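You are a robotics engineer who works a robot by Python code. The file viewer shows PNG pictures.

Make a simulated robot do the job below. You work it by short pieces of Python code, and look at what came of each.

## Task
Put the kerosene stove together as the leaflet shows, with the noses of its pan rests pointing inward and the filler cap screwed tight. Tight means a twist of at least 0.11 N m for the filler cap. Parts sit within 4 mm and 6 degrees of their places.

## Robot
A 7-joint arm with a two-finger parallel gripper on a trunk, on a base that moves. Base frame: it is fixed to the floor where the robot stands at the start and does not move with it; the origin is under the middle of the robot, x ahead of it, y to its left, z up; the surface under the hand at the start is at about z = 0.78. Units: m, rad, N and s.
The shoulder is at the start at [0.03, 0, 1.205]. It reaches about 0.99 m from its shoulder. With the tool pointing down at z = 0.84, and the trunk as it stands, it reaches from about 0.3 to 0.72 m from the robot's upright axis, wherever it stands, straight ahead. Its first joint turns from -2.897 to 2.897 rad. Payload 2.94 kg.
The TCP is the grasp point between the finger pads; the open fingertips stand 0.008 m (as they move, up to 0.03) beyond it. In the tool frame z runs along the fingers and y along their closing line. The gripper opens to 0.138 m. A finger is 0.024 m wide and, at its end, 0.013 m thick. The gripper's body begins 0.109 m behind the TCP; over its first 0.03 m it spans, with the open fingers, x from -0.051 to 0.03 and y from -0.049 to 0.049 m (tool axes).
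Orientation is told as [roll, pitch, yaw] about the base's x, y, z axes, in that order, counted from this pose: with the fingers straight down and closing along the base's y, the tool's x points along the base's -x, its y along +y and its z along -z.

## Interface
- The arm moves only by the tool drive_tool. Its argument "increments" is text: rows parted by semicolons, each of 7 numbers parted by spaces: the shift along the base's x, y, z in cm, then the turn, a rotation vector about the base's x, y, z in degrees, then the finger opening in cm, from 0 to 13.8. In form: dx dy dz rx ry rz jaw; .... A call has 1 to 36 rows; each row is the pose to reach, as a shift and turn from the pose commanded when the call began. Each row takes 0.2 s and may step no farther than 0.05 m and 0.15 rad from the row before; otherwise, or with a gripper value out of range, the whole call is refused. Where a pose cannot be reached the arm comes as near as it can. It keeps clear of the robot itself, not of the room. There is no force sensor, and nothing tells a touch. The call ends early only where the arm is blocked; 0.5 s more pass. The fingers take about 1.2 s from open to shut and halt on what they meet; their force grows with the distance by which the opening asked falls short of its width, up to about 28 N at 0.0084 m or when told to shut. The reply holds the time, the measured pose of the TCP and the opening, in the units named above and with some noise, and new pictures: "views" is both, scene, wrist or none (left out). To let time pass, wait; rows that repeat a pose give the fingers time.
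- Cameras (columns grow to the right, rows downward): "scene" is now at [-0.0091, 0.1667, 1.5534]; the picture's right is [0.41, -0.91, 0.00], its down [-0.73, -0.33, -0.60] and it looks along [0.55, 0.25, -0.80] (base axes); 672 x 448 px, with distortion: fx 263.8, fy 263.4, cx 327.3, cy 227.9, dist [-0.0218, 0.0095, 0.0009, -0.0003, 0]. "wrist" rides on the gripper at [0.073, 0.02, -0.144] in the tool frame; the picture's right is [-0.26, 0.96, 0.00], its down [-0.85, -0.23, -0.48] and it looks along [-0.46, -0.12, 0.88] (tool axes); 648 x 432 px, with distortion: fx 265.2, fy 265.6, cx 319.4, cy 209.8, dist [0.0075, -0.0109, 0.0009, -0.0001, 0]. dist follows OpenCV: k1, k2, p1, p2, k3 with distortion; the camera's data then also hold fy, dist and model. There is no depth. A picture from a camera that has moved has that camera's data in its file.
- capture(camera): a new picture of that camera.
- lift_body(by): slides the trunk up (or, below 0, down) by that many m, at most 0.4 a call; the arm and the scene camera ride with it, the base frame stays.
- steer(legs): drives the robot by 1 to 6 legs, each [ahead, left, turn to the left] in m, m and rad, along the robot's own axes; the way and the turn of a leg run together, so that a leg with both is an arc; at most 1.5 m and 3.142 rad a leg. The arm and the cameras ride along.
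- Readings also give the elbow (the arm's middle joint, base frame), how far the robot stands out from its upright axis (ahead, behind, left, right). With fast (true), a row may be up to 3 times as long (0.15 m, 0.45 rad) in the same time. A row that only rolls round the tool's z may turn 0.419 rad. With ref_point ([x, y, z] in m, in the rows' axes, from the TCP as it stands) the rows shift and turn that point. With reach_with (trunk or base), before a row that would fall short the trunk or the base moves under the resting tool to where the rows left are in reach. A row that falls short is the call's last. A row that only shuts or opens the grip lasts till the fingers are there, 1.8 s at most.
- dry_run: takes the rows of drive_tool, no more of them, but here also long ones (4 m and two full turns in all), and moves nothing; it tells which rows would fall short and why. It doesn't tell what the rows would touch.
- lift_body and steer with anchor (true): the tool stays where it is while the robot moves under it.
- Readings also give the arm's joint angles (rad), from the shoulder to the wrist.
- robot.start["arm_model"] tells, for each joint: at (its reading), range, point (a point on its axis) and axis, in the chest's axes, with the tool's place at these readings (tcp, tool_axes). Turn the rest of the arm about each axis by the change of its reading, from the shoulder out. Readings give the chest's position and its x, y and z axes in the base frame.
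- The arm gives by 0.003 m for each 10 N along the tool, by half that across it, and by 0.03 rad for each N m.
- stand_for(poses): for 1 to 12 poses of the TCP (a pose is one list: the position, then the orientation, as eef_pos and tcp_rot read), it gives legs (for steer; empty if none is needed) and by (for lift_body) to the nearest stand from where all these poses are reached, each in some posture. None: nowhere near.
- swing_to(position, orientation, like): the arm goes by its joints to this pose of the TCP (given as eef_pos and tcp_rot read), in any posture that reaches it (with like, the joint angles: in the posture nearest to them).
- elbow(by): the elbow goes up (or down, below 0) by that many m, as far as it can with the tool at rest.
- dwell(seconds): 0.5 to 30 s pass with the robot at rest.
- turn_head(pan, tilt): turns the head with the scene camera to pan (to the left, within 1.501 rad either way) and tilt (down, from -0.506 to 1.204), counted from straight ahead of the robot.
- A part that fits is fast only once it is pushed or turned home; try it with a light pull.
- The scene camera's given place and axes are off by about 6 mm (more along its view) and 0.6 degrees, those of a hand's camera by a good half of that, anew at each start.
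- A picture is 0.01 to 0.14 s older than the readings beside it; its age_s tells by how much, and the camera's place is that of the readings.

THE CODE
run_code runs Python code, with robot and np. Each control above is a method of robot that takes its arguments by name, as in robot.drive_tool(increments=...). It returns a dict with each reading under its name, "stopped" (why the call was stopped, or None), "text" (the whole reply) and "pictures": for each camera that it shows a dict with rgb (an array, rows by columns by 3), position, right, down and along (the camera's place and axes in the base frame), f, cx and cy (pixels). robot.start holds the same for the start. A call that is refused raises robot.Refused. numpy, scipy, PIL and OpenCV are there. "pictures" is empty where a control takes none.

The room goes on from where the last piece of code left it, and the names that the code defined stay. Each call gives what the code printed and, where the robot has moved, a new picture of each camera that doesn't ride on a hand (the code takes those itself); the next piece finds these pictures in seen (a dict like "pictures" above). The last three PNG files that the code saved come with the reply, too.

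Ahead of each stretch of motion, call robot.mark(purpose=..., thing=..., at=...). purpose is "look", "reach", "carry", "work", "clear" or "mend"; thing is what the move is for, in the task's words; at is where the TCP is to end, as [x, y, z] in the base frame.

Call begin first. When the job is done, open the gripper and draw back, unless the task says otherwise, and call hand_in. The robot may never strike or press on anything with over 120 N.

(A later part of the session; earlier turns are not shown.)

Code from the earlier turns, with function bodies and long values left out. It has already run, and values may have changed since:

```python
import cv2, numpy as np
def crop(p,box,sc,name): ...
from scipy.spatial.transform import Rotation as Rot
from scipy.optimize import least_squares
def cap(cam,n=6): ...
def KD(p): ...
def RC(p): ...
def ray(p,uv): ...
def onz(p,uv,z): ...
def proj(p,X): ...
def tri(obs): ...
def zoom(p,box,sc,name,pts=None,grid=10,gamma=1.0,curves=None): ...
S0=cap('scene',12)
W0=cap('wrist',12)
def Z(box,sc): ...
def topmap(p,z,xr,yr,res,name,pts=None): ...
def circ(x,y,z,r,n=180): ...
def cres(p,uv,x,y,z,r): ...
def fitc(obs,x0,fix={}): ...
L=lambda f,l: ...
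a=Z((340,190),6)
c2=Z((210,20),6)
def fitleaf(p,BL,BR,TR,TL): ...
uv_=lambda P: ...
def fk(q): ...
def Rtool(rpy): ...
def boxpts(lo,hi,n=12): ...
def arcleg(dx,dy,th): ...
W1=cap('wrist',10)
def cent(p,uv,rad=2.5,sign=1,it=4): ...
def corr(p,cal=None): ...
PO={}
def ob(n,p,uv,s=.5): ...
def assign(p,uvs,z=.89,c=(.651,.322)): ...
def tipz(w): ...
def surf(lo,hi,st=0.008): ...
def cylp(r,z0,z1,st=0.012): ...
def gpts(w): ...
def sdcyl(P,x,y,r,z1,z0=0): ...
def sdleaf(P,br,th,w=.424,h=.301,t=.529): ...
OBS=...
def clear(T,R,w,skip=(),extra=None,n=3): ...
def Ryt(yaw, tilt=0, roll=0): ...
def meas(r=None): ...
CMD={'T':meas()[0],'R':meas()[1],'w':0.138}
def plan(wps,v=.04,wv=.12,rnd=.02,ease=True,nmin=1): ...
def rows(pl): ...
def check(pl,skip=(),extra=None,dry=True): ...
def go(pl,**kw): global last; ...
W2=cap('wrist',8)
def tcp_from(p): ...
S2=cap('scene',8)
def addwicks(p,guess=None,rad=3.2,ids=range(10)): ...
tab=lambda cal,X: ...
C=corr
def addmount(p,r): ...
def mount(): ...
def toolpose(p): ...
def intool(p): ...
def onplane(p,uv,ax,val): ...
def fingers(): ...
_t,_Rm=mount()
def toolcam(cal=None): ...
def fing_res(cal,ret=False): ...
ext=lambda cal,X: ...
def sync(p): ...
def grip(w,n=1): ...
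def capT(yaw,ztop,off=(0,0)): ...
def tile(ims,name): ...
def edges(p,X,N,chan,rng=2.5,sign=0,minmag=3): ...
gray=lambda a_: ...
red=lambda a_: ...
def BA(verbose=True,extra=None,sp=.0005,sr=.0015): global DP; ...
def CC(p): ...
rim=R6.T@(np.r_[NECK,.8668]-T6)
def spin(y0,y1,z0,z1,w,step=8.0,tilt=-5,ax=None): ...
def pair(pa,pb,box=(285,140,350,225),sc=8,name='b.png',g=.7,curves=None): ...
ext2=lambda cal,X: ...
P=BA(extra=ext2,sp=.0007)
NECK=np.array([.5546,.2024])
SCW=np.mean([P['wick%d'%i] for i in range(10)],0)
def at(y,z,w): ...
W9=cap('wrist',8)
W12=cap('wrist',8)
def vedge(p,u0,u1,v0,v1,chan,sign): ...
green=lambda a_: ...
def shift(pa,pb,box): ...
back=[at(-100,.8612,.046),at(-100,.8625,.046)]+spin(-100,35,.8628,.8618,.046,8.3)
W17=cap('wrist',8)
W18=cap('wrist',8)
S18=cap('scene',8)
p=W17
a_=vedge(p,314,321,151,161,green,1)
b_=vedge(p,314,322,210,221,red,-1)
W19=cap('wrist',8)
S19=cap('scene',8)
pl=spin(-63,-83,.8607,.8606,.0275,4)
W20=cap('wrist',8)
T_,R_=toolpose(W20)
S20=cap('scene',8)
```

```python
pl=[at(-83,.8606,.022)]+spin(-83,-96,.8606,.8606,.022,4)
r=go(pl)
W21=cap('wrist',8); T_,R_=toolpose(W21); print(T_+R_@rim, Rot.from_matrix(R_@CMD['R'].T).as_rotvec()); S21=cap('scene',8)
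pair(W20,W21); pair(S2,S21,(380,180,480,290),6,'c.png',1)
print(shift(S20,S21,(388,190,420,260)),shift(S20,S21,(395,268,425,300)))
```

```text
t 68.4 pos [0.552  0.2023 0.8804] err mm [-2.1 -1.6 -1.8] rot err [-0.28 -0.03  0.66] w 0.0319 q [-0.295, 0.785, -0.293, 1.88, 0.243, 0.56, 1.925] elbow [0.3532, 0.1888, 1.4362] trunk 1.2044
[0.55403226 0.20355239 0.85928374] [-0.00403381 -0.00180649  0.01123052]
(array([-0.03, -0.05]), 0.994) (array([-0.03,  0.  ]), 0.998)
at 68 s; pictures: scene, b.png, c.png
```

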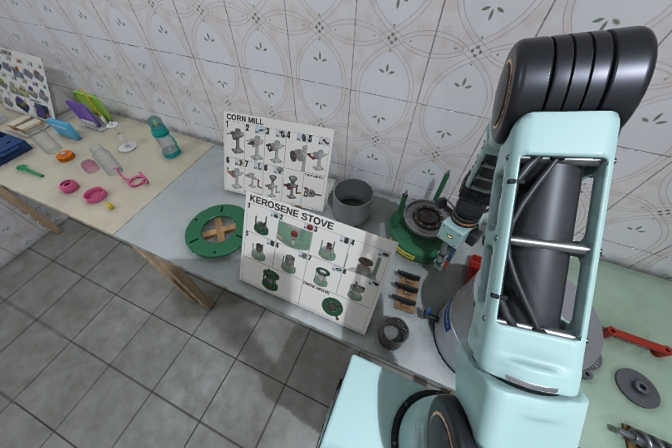

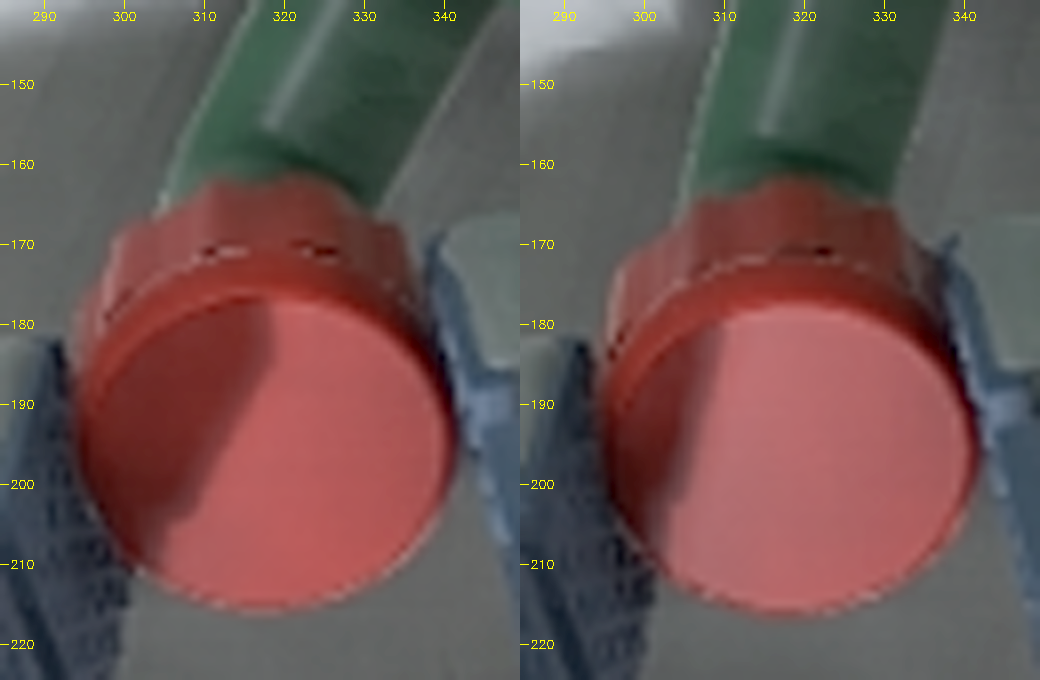

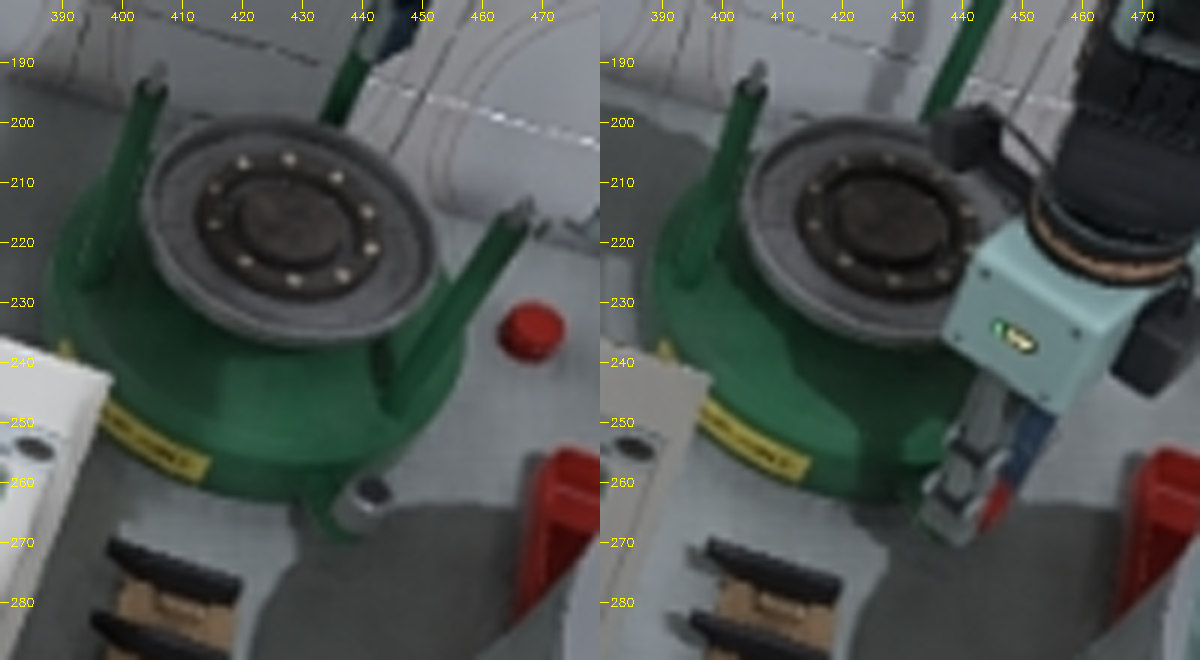

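```python
def autowick(p,ids,s=.3,off=(0,0)):
    for i in ids:
        X=P['wick%d'%i]; q=C(p); pr=proj(q,X)+off; rad=0.0036*265/((X-q['position'])@q['along'])
        uv=cent(p,pr,rad+.8,it=8); print(i,(uv-pr).round(1),end=' '); ob('wick%d'%i,p,uv,s)
    print()
autowick(W9,(5,6,7,8),.5,(-4,-4)); autowick(W12,(3,4,5,6,7,8),.5,(-3,1))
ob('rack3',W9,(261.5,126),.7);ob('rack4',W9,(225,52.5),.7);ob('rack3',W12,(277.5,105),.7);ob('rack4',W12,(277.5,17),.7)
P=BA(extra=ext2,sp=.0008,sr=.002,verbose=False); SCW=np.mean([P['wick%d'%i] for i in range(10)],0); print(SCW,P['neck'],P['rack3'])
im=topmap(CC(W2),.888,(.555,.735),(.23,.41),.0002,'a.png',pts=[SCW]); 
im=topmap(CC(W12),.888,(.555,.735),(.23,.41),.0002,'b.png',pts=[SCW]);
im=topmap(CC(W1),.888,(.555,.735),(.23,.41),.0002,'c.png',pts=[SCW]);
print('inner top',fitc([(CC(S0),L(a,[(97,640),(115,595),(160,578),(210,600),(235,655),(215,702),(170,715),(120,692)])),(CC(W0),L(c2,[(86,250),(120,145),(225,92),(340,140),(405,270),(380,385),(260,453),(130,380)])),(CC(W1),[(133.5,33),(139,17),(151,9.5),(170,14),(185,30),(191,52),(184,69),(170,74),(150,66),(138,50)])],(0.3,0.18,.87,0.035)))
print('inner bot',fitc([(CC(S0),L(a,[(80,700),(100,745),(150,766),(200,742)])),(CC(W0),L(c2,[(385,158),(425,215),(442,290),(420,365),(375,415)]))],(0.3,0.18,.78,0.035),{'z':.781}))
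```

```text
5 [-54.1   7.1] 6 [ 0.3 -1. ] 7 [0.4 0.7] 8 [1.2 0.6] 
Traceback (most recent call last):
  File "code46", line 7, in <module>
    autowick(W9,(5,6,7,8),.5,(-4,-4)); autowick(W12,(3,4,5,6,7,8),.5,(-3,1))
                                       ~~~~~~~~^^^^^^^^^^^^^^^^^^^^^^^^^^^^^
  File "code46", line 5, in autowick
    uv=cent(p,pr,rad+.8,it=8); print(i,(uv-pr).round(1),end=' '); ob('wick%d'%i,p,uv,s)
  File "code12", line 6, in cent
    w=g[yy,xx]; d=np.hypot(xx-uv[0],yy-uv[1]); m=np.clip(rad+.5-d,0,1); lo=np.median(w[(d>rad)&(d<rad+1.5)]); hi=w[d<=rad].max()
      ~^^^^^^^
IndexError: index 665 is out of bounds for axis 1 with size 648
at 68 s; pictures: none, as the robot has not moved
```

```python
for i in range(10): PO['wick%d'%i]=[o for o in PO['wick%d'%i] if o[0] is not W9 and o[0] is not W12]
def manwick(p,uvs,s=.7):
    for uv in uvs:
        d=[np.linalg.norm(proj(C(p),P['wick%d'%i])-uv) for i in range(10)]; i=int(np.argmin(d)); print(i,round(d[i],1),end='; '); ob('wick%d'%i,p,uv,s)
    print()
h=lambda l:[((x+.5)/2-.5,(y+.5)/2-.5) for x,y in l]
manwick(W9,h([(951,81),(1012,175),(1118,189),(1241,128)])); manwick(W12,h([(1238,46),(1109,136),(1034,256),(1036,348),(1094,392),(1187,385)]))
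ob('rack3',W9,(261.5,126),.7);ob('rack4',W9,(225,52.5),.7);ob('rack3',W12,(277.5,105),.7);ob('rack4',W12,(277.5,17),.7)
P=BA(extra=ext2,sp=.0008,sr=.002,verbose=False); SCW=np.mean([P['wick%d'%i] for i in range(10)],0); print(SCW,P['neck'],P['rack3'])
im=topmap(CC(W2),.888,(.555,.735),(.23,.41),.0002,'a.png',pts=[SCW]); 
im=topmap(CC(W12),.888,(.555,.735),(.23,.41),.0002,'b.png',pts=[SCW]);
im=topmap(CC(W1),.888,(.555,.735),(.23,.41),.0002,'c.png',pts=[SCW]);
print('inner top',fitc([(CC(S0),L(a,[(97,640),(115,595),(160,578),(210,600),(235,655),(215,702),(170,715),(120,692)])),(CC(W0),L(c2,[(86,250),(120,145),(225,92),(340,140),(405,270),(380,385),(260,453),(130,380)])),(CC(W1),[(133.5,33),(139,17),(151,9.5),(170,14),(185,30),(191,52),(184,69),(170,74),(150,66),(138,50)])],(0.3,0.18,.87,0.035)))
print('inner bot',fitc([(CC(S0),L(a,[(80,700),(100,745),(150,766),(200,742)])),(CC(W0),L(c2,[(385,158),(425,215),(442,290),(420,365),(375,415)]))],(0.3,0.18,.78,0.035),{'z':.781}))
```

```text
6 6.1; 7 5.1; 8 4.8; 9 4.9; 
4 5.2; 5 4.1; 6 3.7; 7 3.2; 8 3.3; 9 3.8; 
cost 48.80653039212898 369 w [-1.8 -2.2 -0.3 -4.9 -3.4 -3.4] [0.4 0.6 1.  1.8 1.9 2.3] s [ 1.2  1.7  2.9  4.8 -8.  -5. ]
[0.64572787 0.32106356 0.89229142] [0.55436336 0.20229363 0.85688211] [0.50473602 0.2232703  0.78481475]
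inner top (array([0.2983, 0.1774, 0.8427, 0.0344]), 0.58)
inner bot (array([0.2978, 0.1777, 0.781 , 0.0343]), 0.24)
at 68 s; pictures: a.png, b.png, c.png
```

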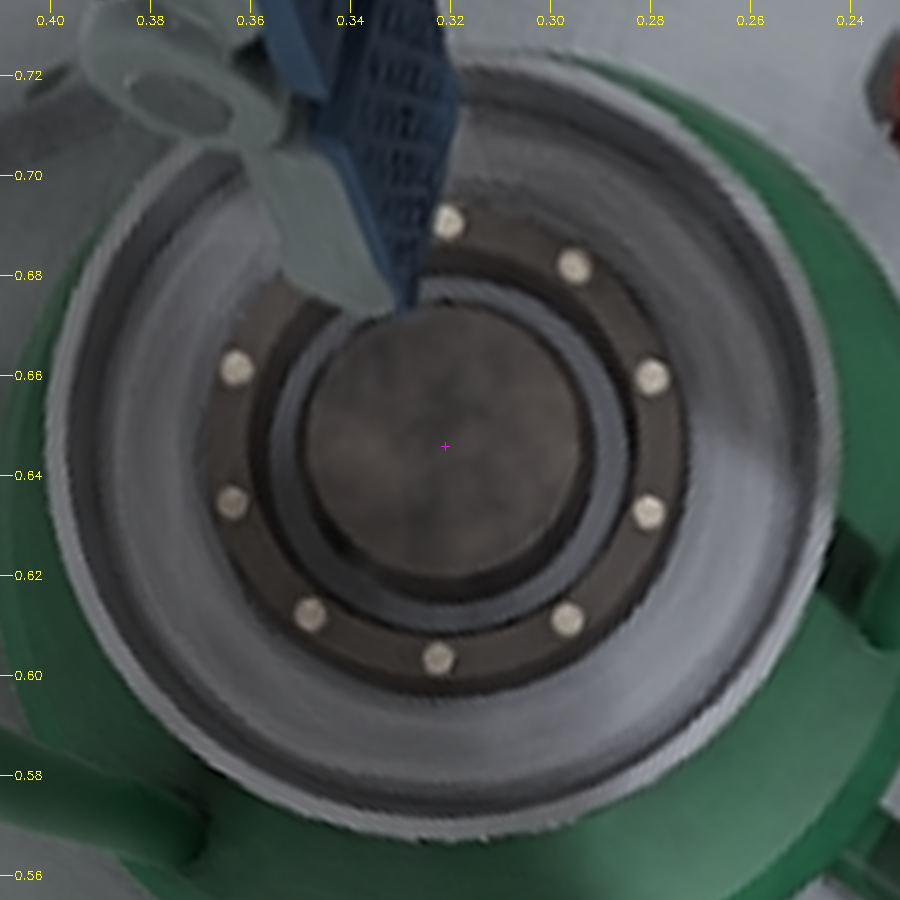

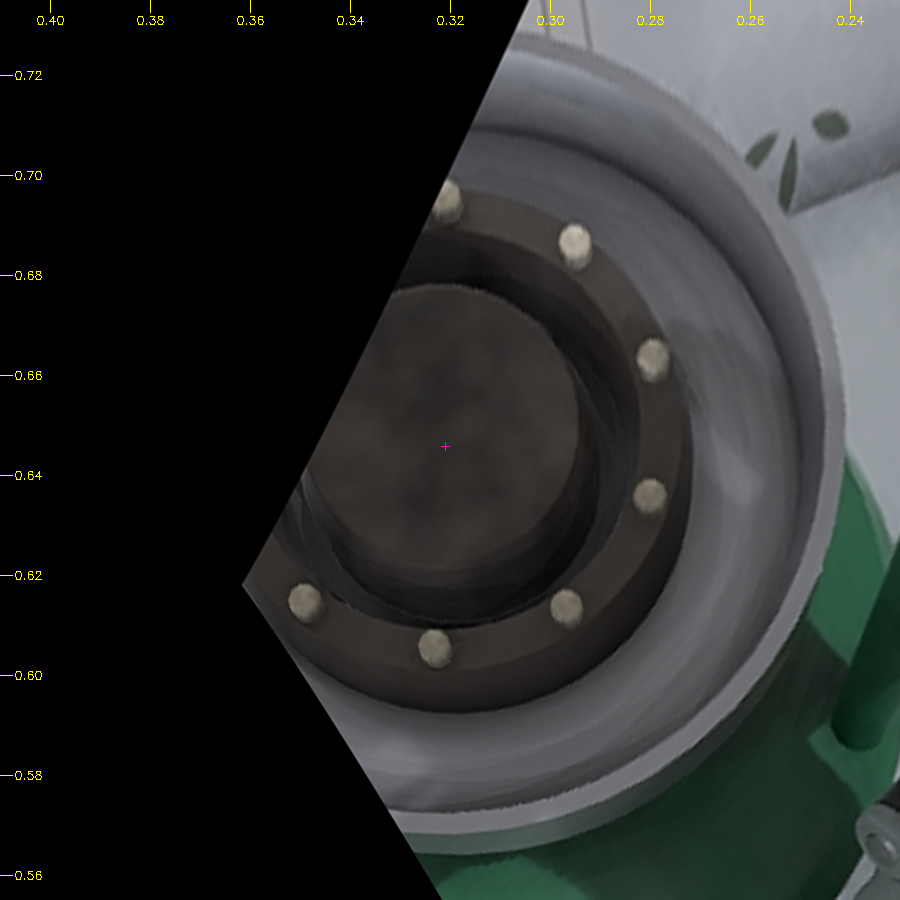

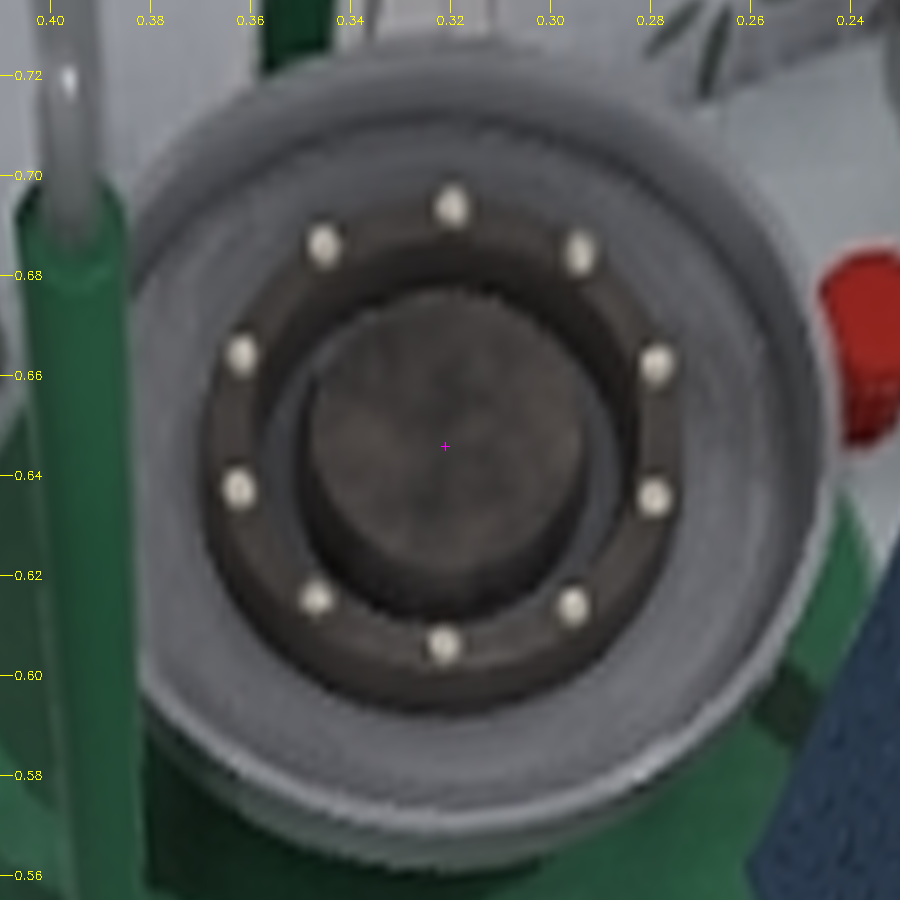

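```python
CMD['T']=CMD['T']+[0,-.0003,-.0014]
SC=SCW[:2].copy(); LEG=[SC+0.1*np.array([np.cos(np.radians(a_)),np.sin(np.radians(a_))]) for a_ in (-103.3,136.7,16.7)]
OBS['capon']=lambda P:sdcyl(P,*NECK,.017,.864)
OBS['inner']=lambda P:sdcyl(P,.298,.1775,.0344,.847)
OBS['leaf']=lambda P:sdleaf(P,(.248,.233),.39)
def dr(wps):
    return robot.dry_run(increments=rows([(np.array(T),R,w) for T,R,w in wps]))['text']
for yaw in (25,43,60):
  for tilt in (0,6,10,14):
    R=Ryt(yaw,tilt); T=np.array([.298,.1775,.832])-R@[0,0,.016]
    print(yaw,tilt,clear(T,R,.088,skip=('inner','table'),n=2),dr([((.5,.2,1.0),Ryt(-40,0),.06),((.38,.2,1.0),R,.088),(T+[0,0,.1],R,.088),(T,R,.088)])[:200])
```

```text
25 0 [(0.0032, 'fing', 'leaf'), (0.0128, 'tip', 'leaf')] would fall short: row 3, 4 (row 3: joint 4 at its end (1 is at the shoulder); short by 0.048 m and 0.0 rad; the last pose is in reach with the trunk moved by -0.25 m; with reach_with the robot looks f
25 6 [(0.0018, 'fing', 'leaf'), (0.0128, 'tip', 'leaf')] would fall short: row 3, 4 (row 3: joint 4 at its end (1 is at the shoulder); short by 0.013 m and 0.0 rad; another posture of the arm reaches the last pose; with reach_with the robot looks for a plac
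25 10 [(0.0017, 'fing', 'leaf'), (0.0128, 'tip', 'leaf')] every row is in reach
25 14 [(0.0016, 'fing', 'leaf'), (0.0127, 'tip', 'leaf')] every row is in reach
43 0 [(0.0149, 'tip', 'leaf'), (0.021, 'fing', 'leaf')] would fall short: row 3, 4 (row 3: joint 4 at its end (1 is at the shoulder); short by 0.049 m and 0.0 rad; the last pose is in reach with the trunk moved by -0.25 m; with reach_with the robot looks f
43 6 [(0.0153, 'tip', 'leaf'), (0.0189, 'fing', 'leaf')] would fall short: row 3, 4 (row 3: joint 4 at its end (1 is at the shoulder); short by 0.013 m and 0.0 rad; another posture of the arm reaches the last pose; with reach_with the robot looks for a plac
43 10 [(0.0156, 'tip', 'leaf'), (0.0176, 'fing', 'leaf')] every row is in reach
43 14 [(0.009, 'body', 'leaf'), (0.016, 'tip', 'leaf')] every row is in reach
60 0 [(0.0282, 'tip', 'leaf'), (0.0364, 'fing', 'leaf')] would fall short: row 3, 4 (row 3: joint 4 at its end (1 is at the shoulder); short by 0.047 m and 0.0 rad; the last pose is in reach with the trunk moved by -0.25 m; with reach_with the robot looks f
60 6 [(0.0287, 'tip', 'leaf'), (0.0344, 'fing', 'leaf')] would fall short: row 3, 4 (row 3: joint 4 at its end (1 is at the shoulder); short by 0.013 m and 0.0 rad; another posture of the arm reaches the last pose; with reach_with the robot looks for a plac
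60 10 [(0.0255, 'body', 'leaf'), (0.0291, 'tip', 'leaf')] every row is in reach
60 14 [(0.0162, 'body', 'leaf'), (0.0295, 'tip', 'leaf')] every row is in reach
at 68 s; pictures: scene
```

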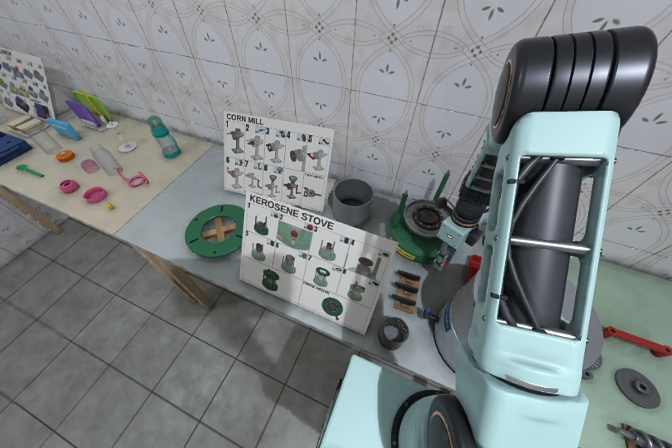

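```python
Rg=Ryt(58,10.5); Tg=np.array([.298,.1775,.832])-Rg@[0,0,.016]; print(Tg)
T_=CMD['T'].copy()
pl0=[(T_,CMD['R'],.048)]
CMDs=dict(CMD); CMD['w']=.048
pl=pl0+plan([(T_+[-.004,-.002,.05],Ryt(-92,-4),.05,.03),((.505,.225,1.03),Ryt(-55,0),.055),((.41,.195,1.04),Ryt(10,6),.065),((.335,.19,1.0),Ryt(50,10.5),.08),(Tg+[.004,.005,.062],Rg,.09,.03)],wv=.135)
CMD.update(CMDs); check(pl,skip=('capon',))
```

```text
[0.29954512 0.17997271 0.84773208]
rows 26 clear [((0.0113, 0), ('body', 'legs')), ((0.0113, 0), ('fing', 'legs')), ((0.0181, 15), ('fing', 'filter')), ((0.0241, 0), ('tip', 'tank')), ((0.0251, 0), ('tip', 'legs'))]
every row is in reach
at 68 s; pictures: scene
```

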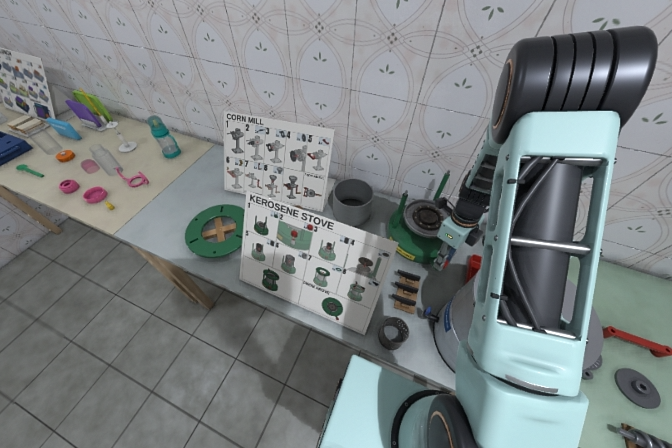

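```python
robot.mark(purpose='clear',thing='filler cap',at=(T_+[0,0,.05]).round(4).tolist())
r=go(pl[:1])
robot.mark(purpose='reach',thing='inner sleeve',at=Tg.round(4).tolist())
r=go(pl[1:])
W22=cap('wrist',8); S22=cap('scene',8); print(toolpose(W22)[0]-CMD['T'])
zoom(W22,(0,0,648,432),2,'a.png',grid=50,curves=[proj(C(W22),circ(.298,.1775,.845,.0344,60)),proj(C(W22),circ(.298,.1775,.781,.0344,60))])
zoom(W22,(230,90,410,270),6,'b.png',grid=20,gamma=.7)
```

```text
t 69.0 pos [0.5543 0.2034 0.8809] err mm [ 0.2 -0.2  0.1] rot err [ 0.14 -0.47  0.24] w 0.0485 q [-0.29, 0.784, -0.291, 1.881, 0.248, 0.553, 1.925] elbow [0.3511, 0.1897, 1.4394] trunk 1.2044
t 74.6 pos [0.3023 0.1847 0.9106] err mm [-1.2 -0.3  0.9] rot err [ 0.   -0.13  0.12] w 0.0926 q [-0.288, 0.447, 0.129, 2.512, -0.262, 0.377, 0.038] elbow [0.2732, 0.1412, 1.5148] trunk 1.2044
[ 0.00236378 -0.00177512  0.00151923]
at 75 s; pictures: scene, a.png, b.png
```

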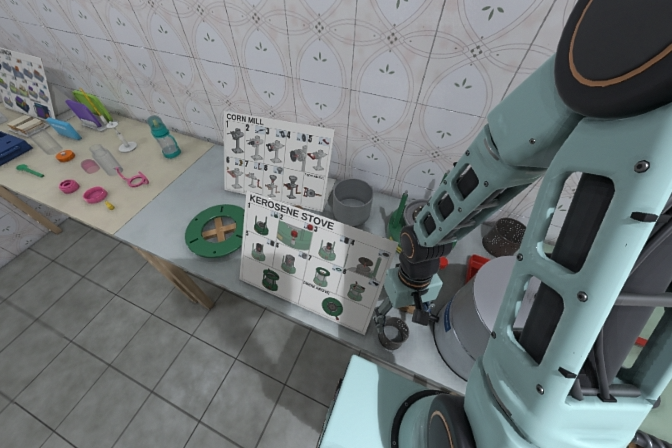

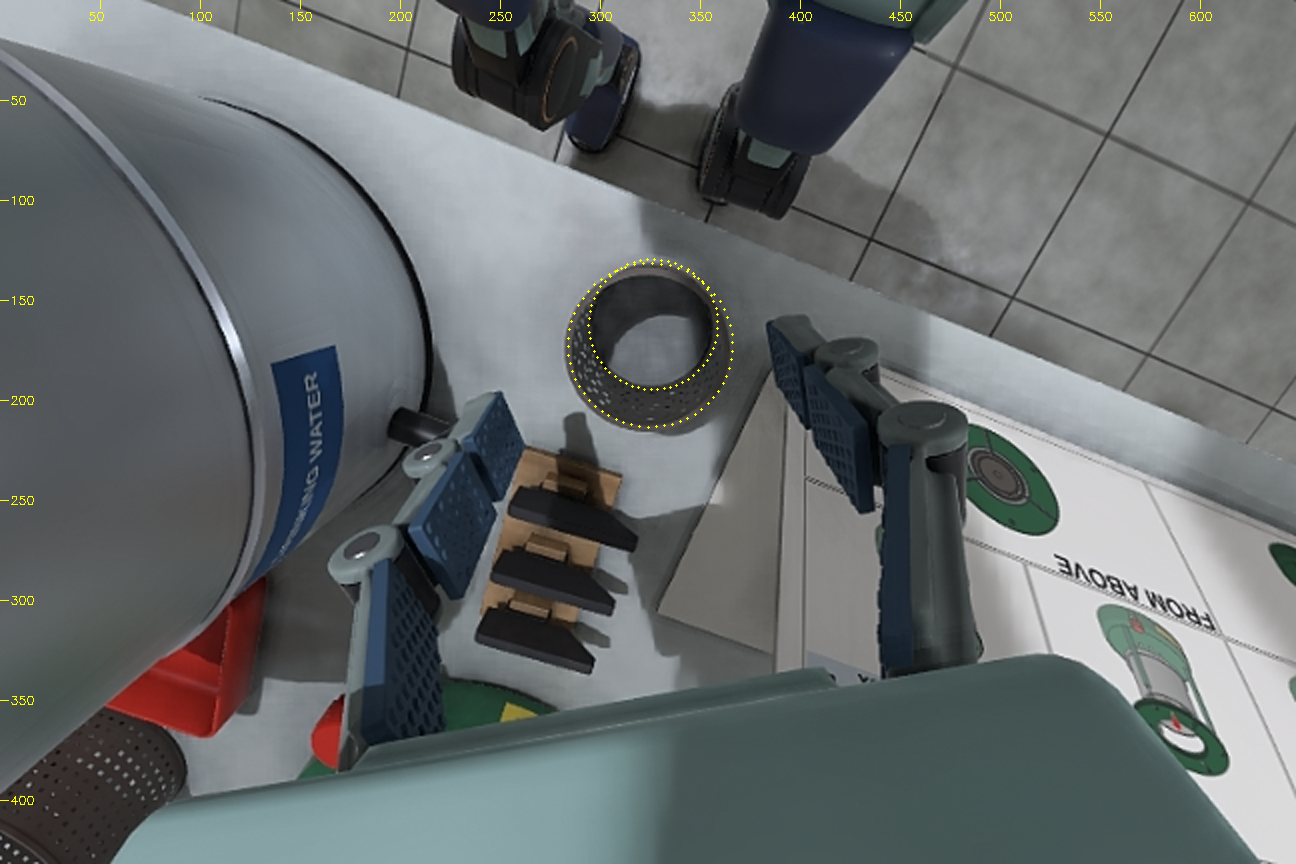

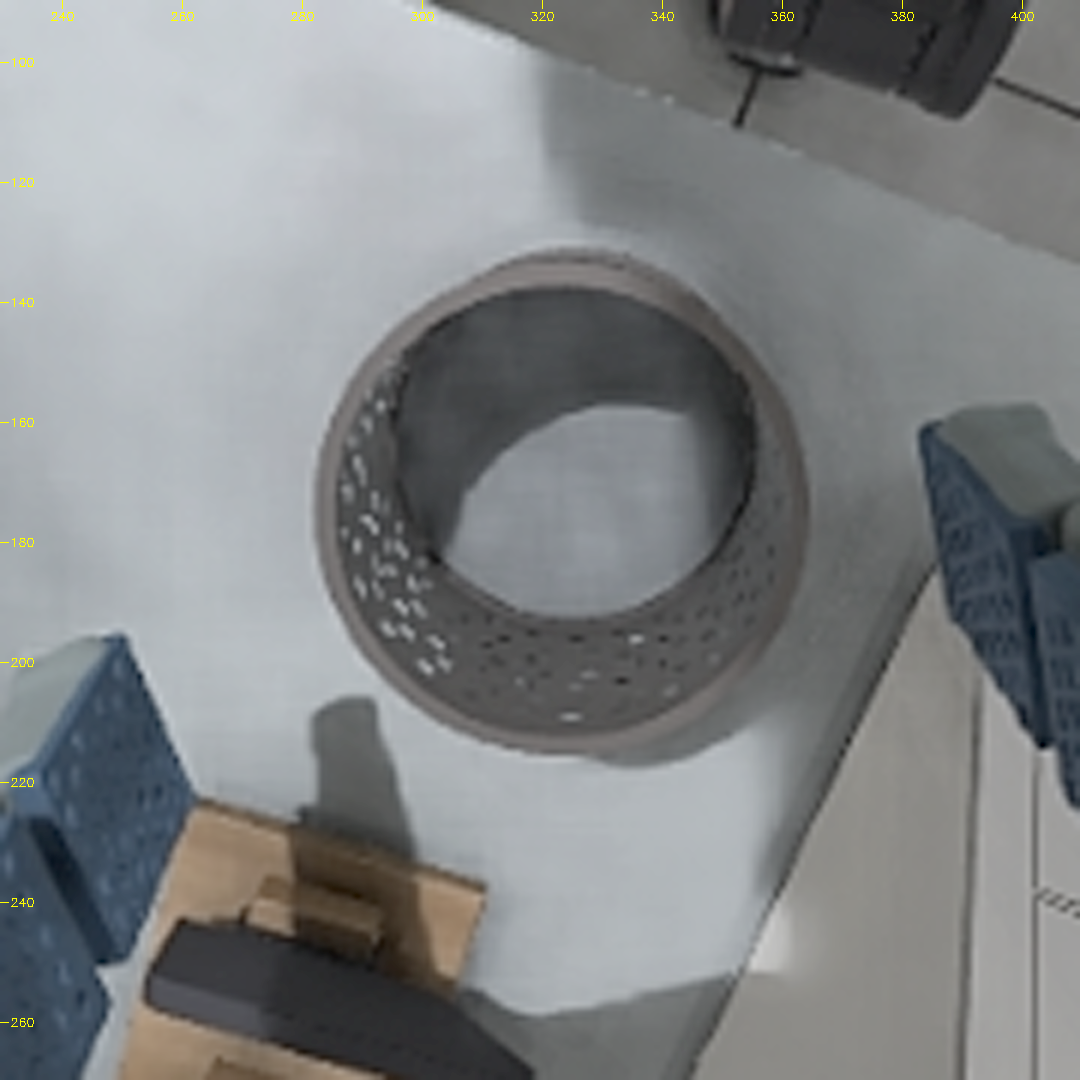

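```python
def atcam(p,T,R):
    q=dict(p); q['position']=T+R@_t; q['right'],q['down'],q['along']=_Rm@R.T; return corr(q)
def cmdcam(p): return atcam(p,CMD['T'],CMD['R'])
def midcam(p):
    T1,R1=toolpose(p); T2,R2=meas(); R=Rot.from_matrix([R1,R2,CMD['R']]).mean().as_matrix(); return atcam(p,(T1+T2+2*CMD['T'])/4,R)
z9=Z((230,90),6)
top=L(z9,[(316,510),(345,395),(430,303),(560,260),(690,295),(775,385),(809,510),(780,630),(690,722),(560,754),(440,722),(350,630)])
for nm,q in (('cam',C(W22)),('cmd',cmdcam(W22)),('mid',midcam(W22))):
    print(nm,fitc([(q,top)],(.298,.1775,.845,.0344),{'r':.0344}),fitc([(q,L(z9,[(500,265),(570,247),(640,257)]))],(.298,.1775,.781,.0344),{'r':.0344,'z':.781}),fitc([(q,L(z9,[(397,440),(415,520),(480,590),(575,618),(670,595),(740,520),(756,430)]))],(.298,.1775,.781,.032),{'z':.781}))
ob('rack2',W22,z9(196,800),.5);ob('rack1',W22,z9(486,889),.5)
W22m=midcam(W22)
```

```text
cam (array([0.2999, 0.1779, 0.8463, 0.0344]), 0.27) (array([0.2991, 0.1786, 0.781 , 0.0344]), 0.06) (array([0.2988, 0.1777, 0.781 , 0.032 ]), 0.21)
cmd (array([0.2967, 0.1794, 0.8441, 0.0344]), 0.26) (array([0.2957, 0.18  , 0.781 , 0.0344]), 0.07) (array([0.2952, 0.1789, 0.781 , 0.0318]), 0.21)
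mid (array([0.2971, 0.179 , 0.8447, 0.0344]), 0.26) (array([0.2962, 0.1795, 0.781 , 0.0344]), 0.06) (array([0.2958, 0.1785, 0.781 , 0.0319]), 0.21)
at 75 s; pictures: none, as the robot has not moved
```

```python
Tg=np.array([.2968,.179,.829])-Rg@[0,0,.016]
pl=plan([(Tg,Rg,.086,.022)]); pl+=[(Tg,Rg,.0625),(Tg,Rg,.0625)]; check(pl,skip=('inner',))
r=go(pl)
W23=cap('wrist',8); W23m=midcam(W23)
zoom(W23,(230,110,410,290),6,'b.png',grid=20,gamma=.7,curves=[proj(W23m,circ(.297,.179,.8447,.0344,60))])
```

```text
rows 7 clear [((0.022, 4), ('body', 'leaf')), ((0.0254, 4), ('tip', 'leaf')), ((0.0284, 5), ('fing', 'leaf')), ((0.0343, 5), ('tip', 'table')), ((0.0406, 3), ('fing', 'filter'))]
every row is in reach
t 77.0 pos [0.2985 0.1808 0.8442] err mm [ 0.2 -0.7 -0.5] rot err [-0.2   0.19 -0.26] w 0.0688 q [-0.384, 0.682, 0.024, 2.48, -0.318, 0.171, 0.103] elbow [0.3125, 0.2032, 1.4638] trunk 1.2044
at 77 s; pictures: scene, b.png
```

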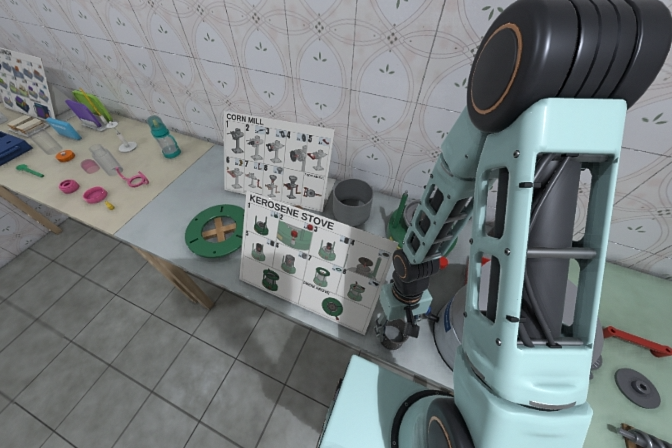

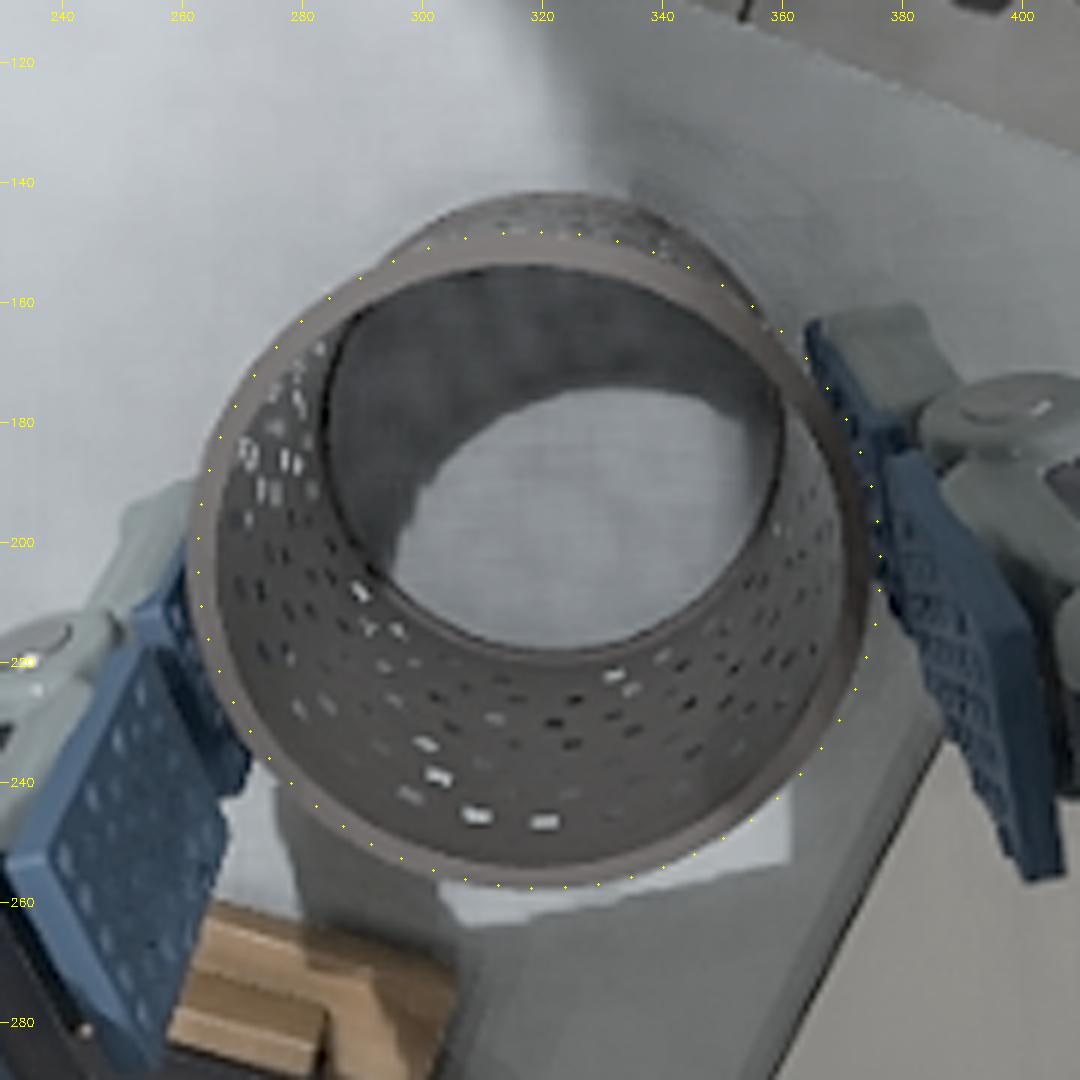

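```python
def heldcyl(Tg,Rg,x,y,z0,z1,r):
    Pw=np.concatenate([circ(x,y,z,r,24) for z in np.linspace(z0,z1,5)]); return (Pw-Tg)@Rg
held=heldcyl(Tg,Rg,.2968,.179,.781,.8447,.0344); botI=(np.array([.2968,.179,.781])-Tg)@Rg; axI=np.array([0,0,1.])@Rg
OBS.pop('inner')
Rp=Ryt(42,10.5); Th=np.r_[SC,.908]-Rp@botI; print(Th)
robot.mark(purpose='carry',thing='inner sleeve',at=(Th-[0,0,.029]).round(4).tolist())
pl=plan([(Tg+[.008,.006,.075],Rg,None,.03),((.40,.205,1.0),Ryt(55,10.5),None),((.55,.275,1.005),Ryt(46,10.5),None),(Th+[0,0,.018],Rp,None,.03),(Th,Rp,None,.015)])
check([(T,R,.069) for T,R,w in pl],extra=held)
```

```text
[0.64789471 0.32301459 0.97173208]
rows 16 clear [((0.0126, 11), ('fing', 'legs')), ((0.0141, 0), ('held', 'table')), ((0.015, 15), ('held', 'tank')), ((0.0197, 11), ('tip', 'legs')), ((0.0209, 6), ('fing', 'leaf'))]
every row is in reach
at 77 s; pictures: scene
```

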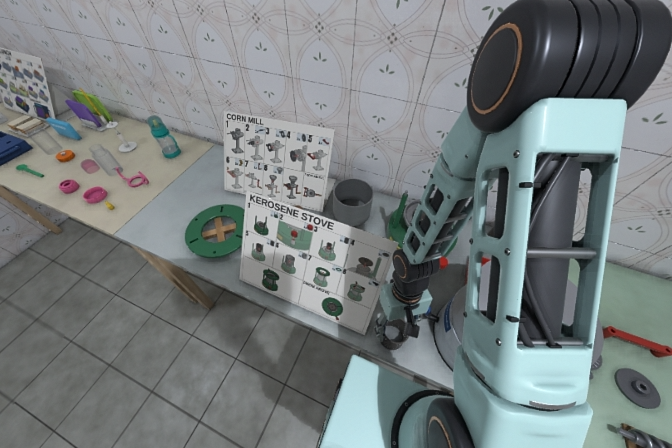

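```python
pl=plan([(Tg+[.008,.006,.075],Rg,None,.03),((.40,.2,1.0),Ryt(55,10.5),None),((.55,.284,1.015),Ryt(46,10.5),None),(Th+[-.005,0,.025],Rp,None,.03),(Th,Rp,None,.015)])
check([(T,R,.069) for T,R,w in pl],extra=held,dry=False)
r=go(pl)
W24=cap('wrist',8); W24m=midcam(W24); print(toolpose(W24)[0]-CMD['T'])
zoom(W24,(180,60,460,330),4,'b.png',grid=20,gamma=.7,curves=[proj(W24m,circ(*SC,.908+.0637,.0344,60)),proj(W24m,circ(*SC,.908,.032,60))],pts=proj(W24m,np.array([P['wick%d'%i] for i in range(10)])))
```

```text
rows 17 clear [((0.013, 0), ('held', 'table')), ((0.015, 16), ('held', 'tank')), ((0.0212, 11), ('fing', 'legs')), ((0.0257, 0), ('body', 'leaf')), ((0.0264, 7), ('fing', 'leaf'))]
t 80.8 pos [0.6503 0.3237 0.9708] err mm [ 2.4  0.7 -0.9] rot err [ 0.26  0.21 -0.18] w 0.0688 q [-0.08, 1.007, 0.136, 1.051, -0.148, 1.276, -0.119] elbow [0.4131, 0.1735, 1.3711] trunk 1.2058
[ 0.00244049 -0.00030635  0.00011842]
at 81 s; pictures: scene, b.png
```

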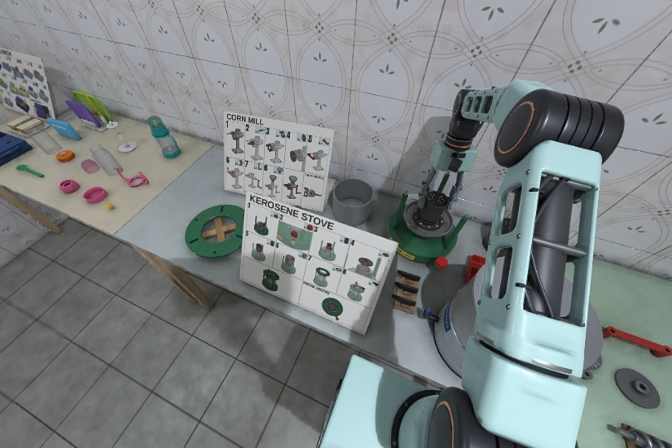

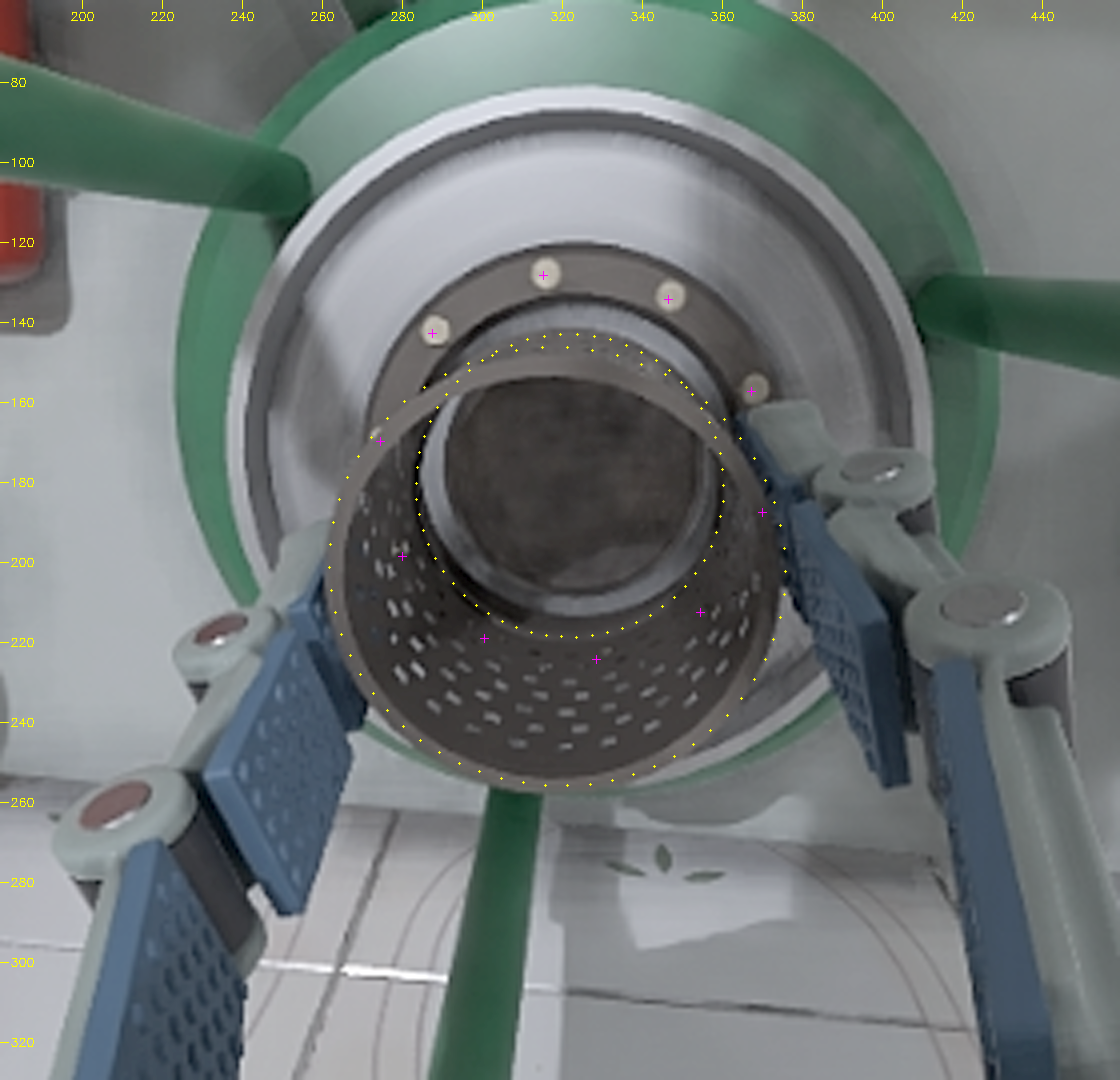

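```python
def fixcam(q,X,uv,sp=.002,sr=.003,s=.4):
    f=lambda d:np.r_[((proj(corr(q,{'w':d,'s':d}),np.array(X))-np.array(uv))/s).ravel(),d[:3]/sp,d[3:]/sr]
    r=least_squares(f,np.zeros(6),x_scale=1e-3); q2=corr(q,{'w':r.x,'s':r.x}); print('fixcam',((q2['position']-q['position'])*1000).round(1),(r.x[3:]*1000).round(1),'res',np.abs(r.fun[:-6]*s).max().round(2)); return q2
def wickcam(q,uvs):
    X=[];U_=[]
    for uv in uvs:
        d=[np.linalg.norm(proj(q,P['wick%d'%i])-uv) for i in range(10)]; i=int(np.argmin(d)); X.append(P['wick%d'%i]); U_.append(uv)
    return fixcam(q,X,U_)
z10=Z((180,60),4)
uvs=[cent(W24,z10(*q),4.5) for q in [(435,330),(546,272),(671,295),(754,388)]]
q24=wickcam(W24m,uvs)
z11=Z((230,110),6)
top=L(z11,[(187,570),(215,420),(290,322),(400,258),(530,236),(680,268),(790,360),(858,480),(868,600),(820,735),(700,845),(540,887),(380,850),(250,750)])
print(fitc([(q24,top)],(*SC,.97,.0344),{'r':.0344}),SC)
print(fitc([(q24,L(z11,[(400,245),(470,203),(560,190),(650,208),(720,255)]))],(*SC,.908,.0344),{'r':.0344,'z':.908}),fitc([(q24,L(z11,[(325,420),(345,520),(420,610),(550,649),(680,610),(760,520),(783,440)]))],(*SC,.908,.032),{'r':.0319}))
print(shift(W23,W24,(262,225,376,260)))
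```

```text
fixcam [ 0.7 -0.2 -0. ] [ 0.2  0.6 -0.8] res 0.24
(array([0.6479, 0.3205, 0.9716, 0.0344]), 0.31) [0.64572787 0.32106356]
(array([0.6474, 0.3212, 0.908 , 0.0344]), 0.21) (array([0.6462, 0.3202, 0.9072, 0.0319]), 0.25)
(array([ 0.34, -0.66]), 0.622)
at 81 s; pictures: none, as the robot has not moved
```

```python
Tc=CMD['T']+[-.0013,.0004,0]
pl=plan([(Tc+[0,0,-.008],None,None,.012),(Tc+[0,0,-.0265],None,None,.008)])
r=go(pl)
W25=cap('wrist',8); W25m=midcam(W25); print(toolpose(W25)[0]-CMD['T'],r['chest axes'])
zoom(W25,(180,60,460,330),4,'b.png',grid=20,gamma=.7,curves=[proj(W25m,circ(*SC,.882+.0637,.0344,60)),proj(W25m,circ(*SC,.882,.032,60))],pts=proj(W25m,np.array([P['wick%d'%i] for i in range(10)])))
print(shift(W24,W25,(262,225,376,260)))
```

```text
t 81.9 pos [0.6465 0.3222 0.9494] err mm [-0.1 -1.2  4.2] rot err [ 0.3   0.17 -0.18] w 0.0688 q [-0.084, 1.031, 0.134, 1.072, -0.15, 1.229, -0.113] elbow [0.4195, 0.1754, 1.361] trunk 1.2055
[ 6.34278744e-04 -9.62370946e-05  4.25588974e-03] [[0.9247, 0.3808, 0.0008], [-0.3808, 0.9247, 0.0], [-0.0007, -0.0003, 1.0]]
(array([-0.44, -0.09]), 0.719)
at 82 s; pictures: scene, b.png
```

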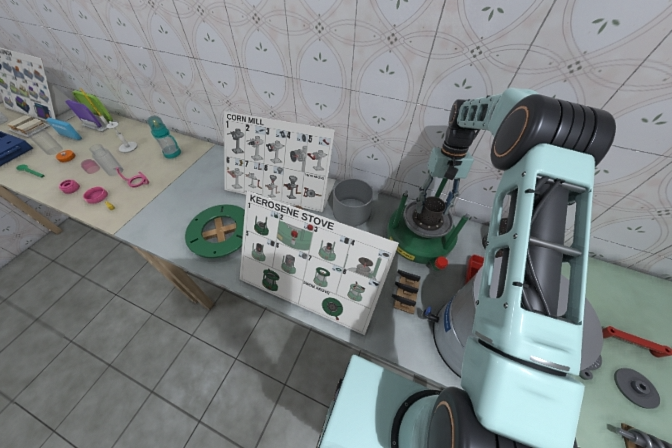

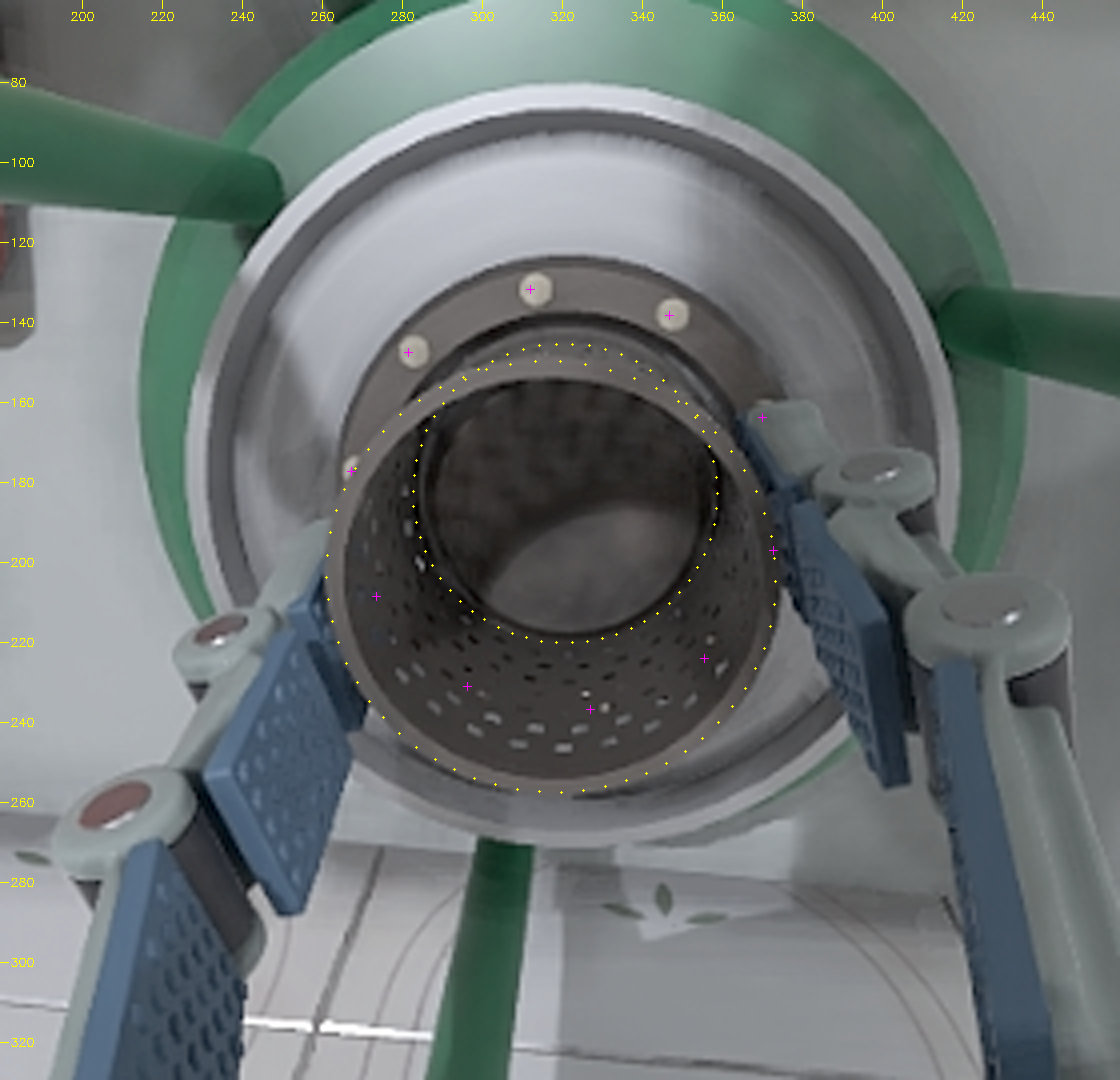

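```python
uvs=[cent(W25,z10(*q),5) for q in [(413,351),(536,289),(673,314)]]
q25=wickcam(W25m,uvs)
def autocirc(q,x,y,z,r,a0,a1,chan=gray,sign=0,rng=2.0,n=40,minmag=2):
    t=np.radians(np.linspace(a0,a1,n)); N=np.c_[np.cos(t),np.sin(t),0*t]; X=np.array([x,y,z])+r*N
    uv,m=edges(q,X,N,chan,rng,sign); return uv[m>minmag]
for nm,q in (('24',q24),('25',q25)):
    e=autocirc(q,*SC,.8915,.0785,150,300,n=50); print(nm,'pan',len(e),fitc([(q,e)],(*SC,.89,.078),{'r':.0783}))
z11=Z((230,110),6)
zoom(W25,(230,110,410,290),6,'b.png',grid=20,gamma=.5)
print(fitc([(q25,top)],(*SC,.95,.0344),{'r':.0344}),SC)
e=autocirc(q24,*SC,.882,.0365,170,280,rng=2.5,sign=-1); print('groove outer',len(e),fitc([(q24,e)],(*SC,.882,.036),{'z':.882,'x':SC[0],'y':SC[1]}))
e=autocirc(q24,*SC,.882,.049,150,300,rng=2,sign=1); print('ring base',len(e),fitc([(q24,e)],(*SC,.882,.049),{'z':.882,'x':SC[0],'y':SC[1]}))
obs=[]
for q,a0,a1 in ((q24,150,300),(CC(W2),130,280),(CC(W12),150,260),(CC(W1),110,240),(CC(W9),200,280),(CC(W0),130,250)):
    e=autocirc(q,*SC,.883,.049,a0,a1,rng=3,sign=1); obs.append((q,e)); print(len(e),fitc([(q,e)],(*SC,.882,.049),{'r':.049,'x':SC[0],'y':SC[1]}))
print(fitc(obs,(*SC,.882,.049),{'x':SC[0],'y':SC[1]}))
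```

```text
fixcam [ 0.4 -0.5  1.1] [0.1 0.3 0.1] res 0.13
24 pan 50 (array([0.6456, 0.3211, 0.8914, 0.0783]), 0.11)
25 pan 50 (array([0.6457, 0.3214, 0.8909, 0.0783]), 0.1)
(array([0.6452, 0.3203, 0.9486, 0.0344]), 0.31) [0.64572787 0.32106356]
groove outer 38 (array([0.6457, 0.3211, 0.882 , 0.036 ]), 0.75)
ring base 39 (array([0.6457, 0.3211, 0.882 , 0.0494]), 0.38)
39 (array([0.6457, 0.3211, 0.8842, 0.049 ]), 0.64)
40 (array([0.6457, 0.3211, 0.8803, 0.049 ]), 0.53)
40 (array([0.6457, 0.3211, 0.8812, 0.049 ]), 0.48)
40 (array([0.6457, 0.3211, 0.8811, 0.049 ]), 0.13)
40 (array([0.6457, 0.3211, 0.8809, 0.049 ]), 1.64)
40 (array([0.6457, 0.3211, 0.8812, 0.049 ]), 0.1)
(array([0.6457, 0.3211, 0.8824, 0.0497]), 0.43)
at 82 s; pictures: b.png
```

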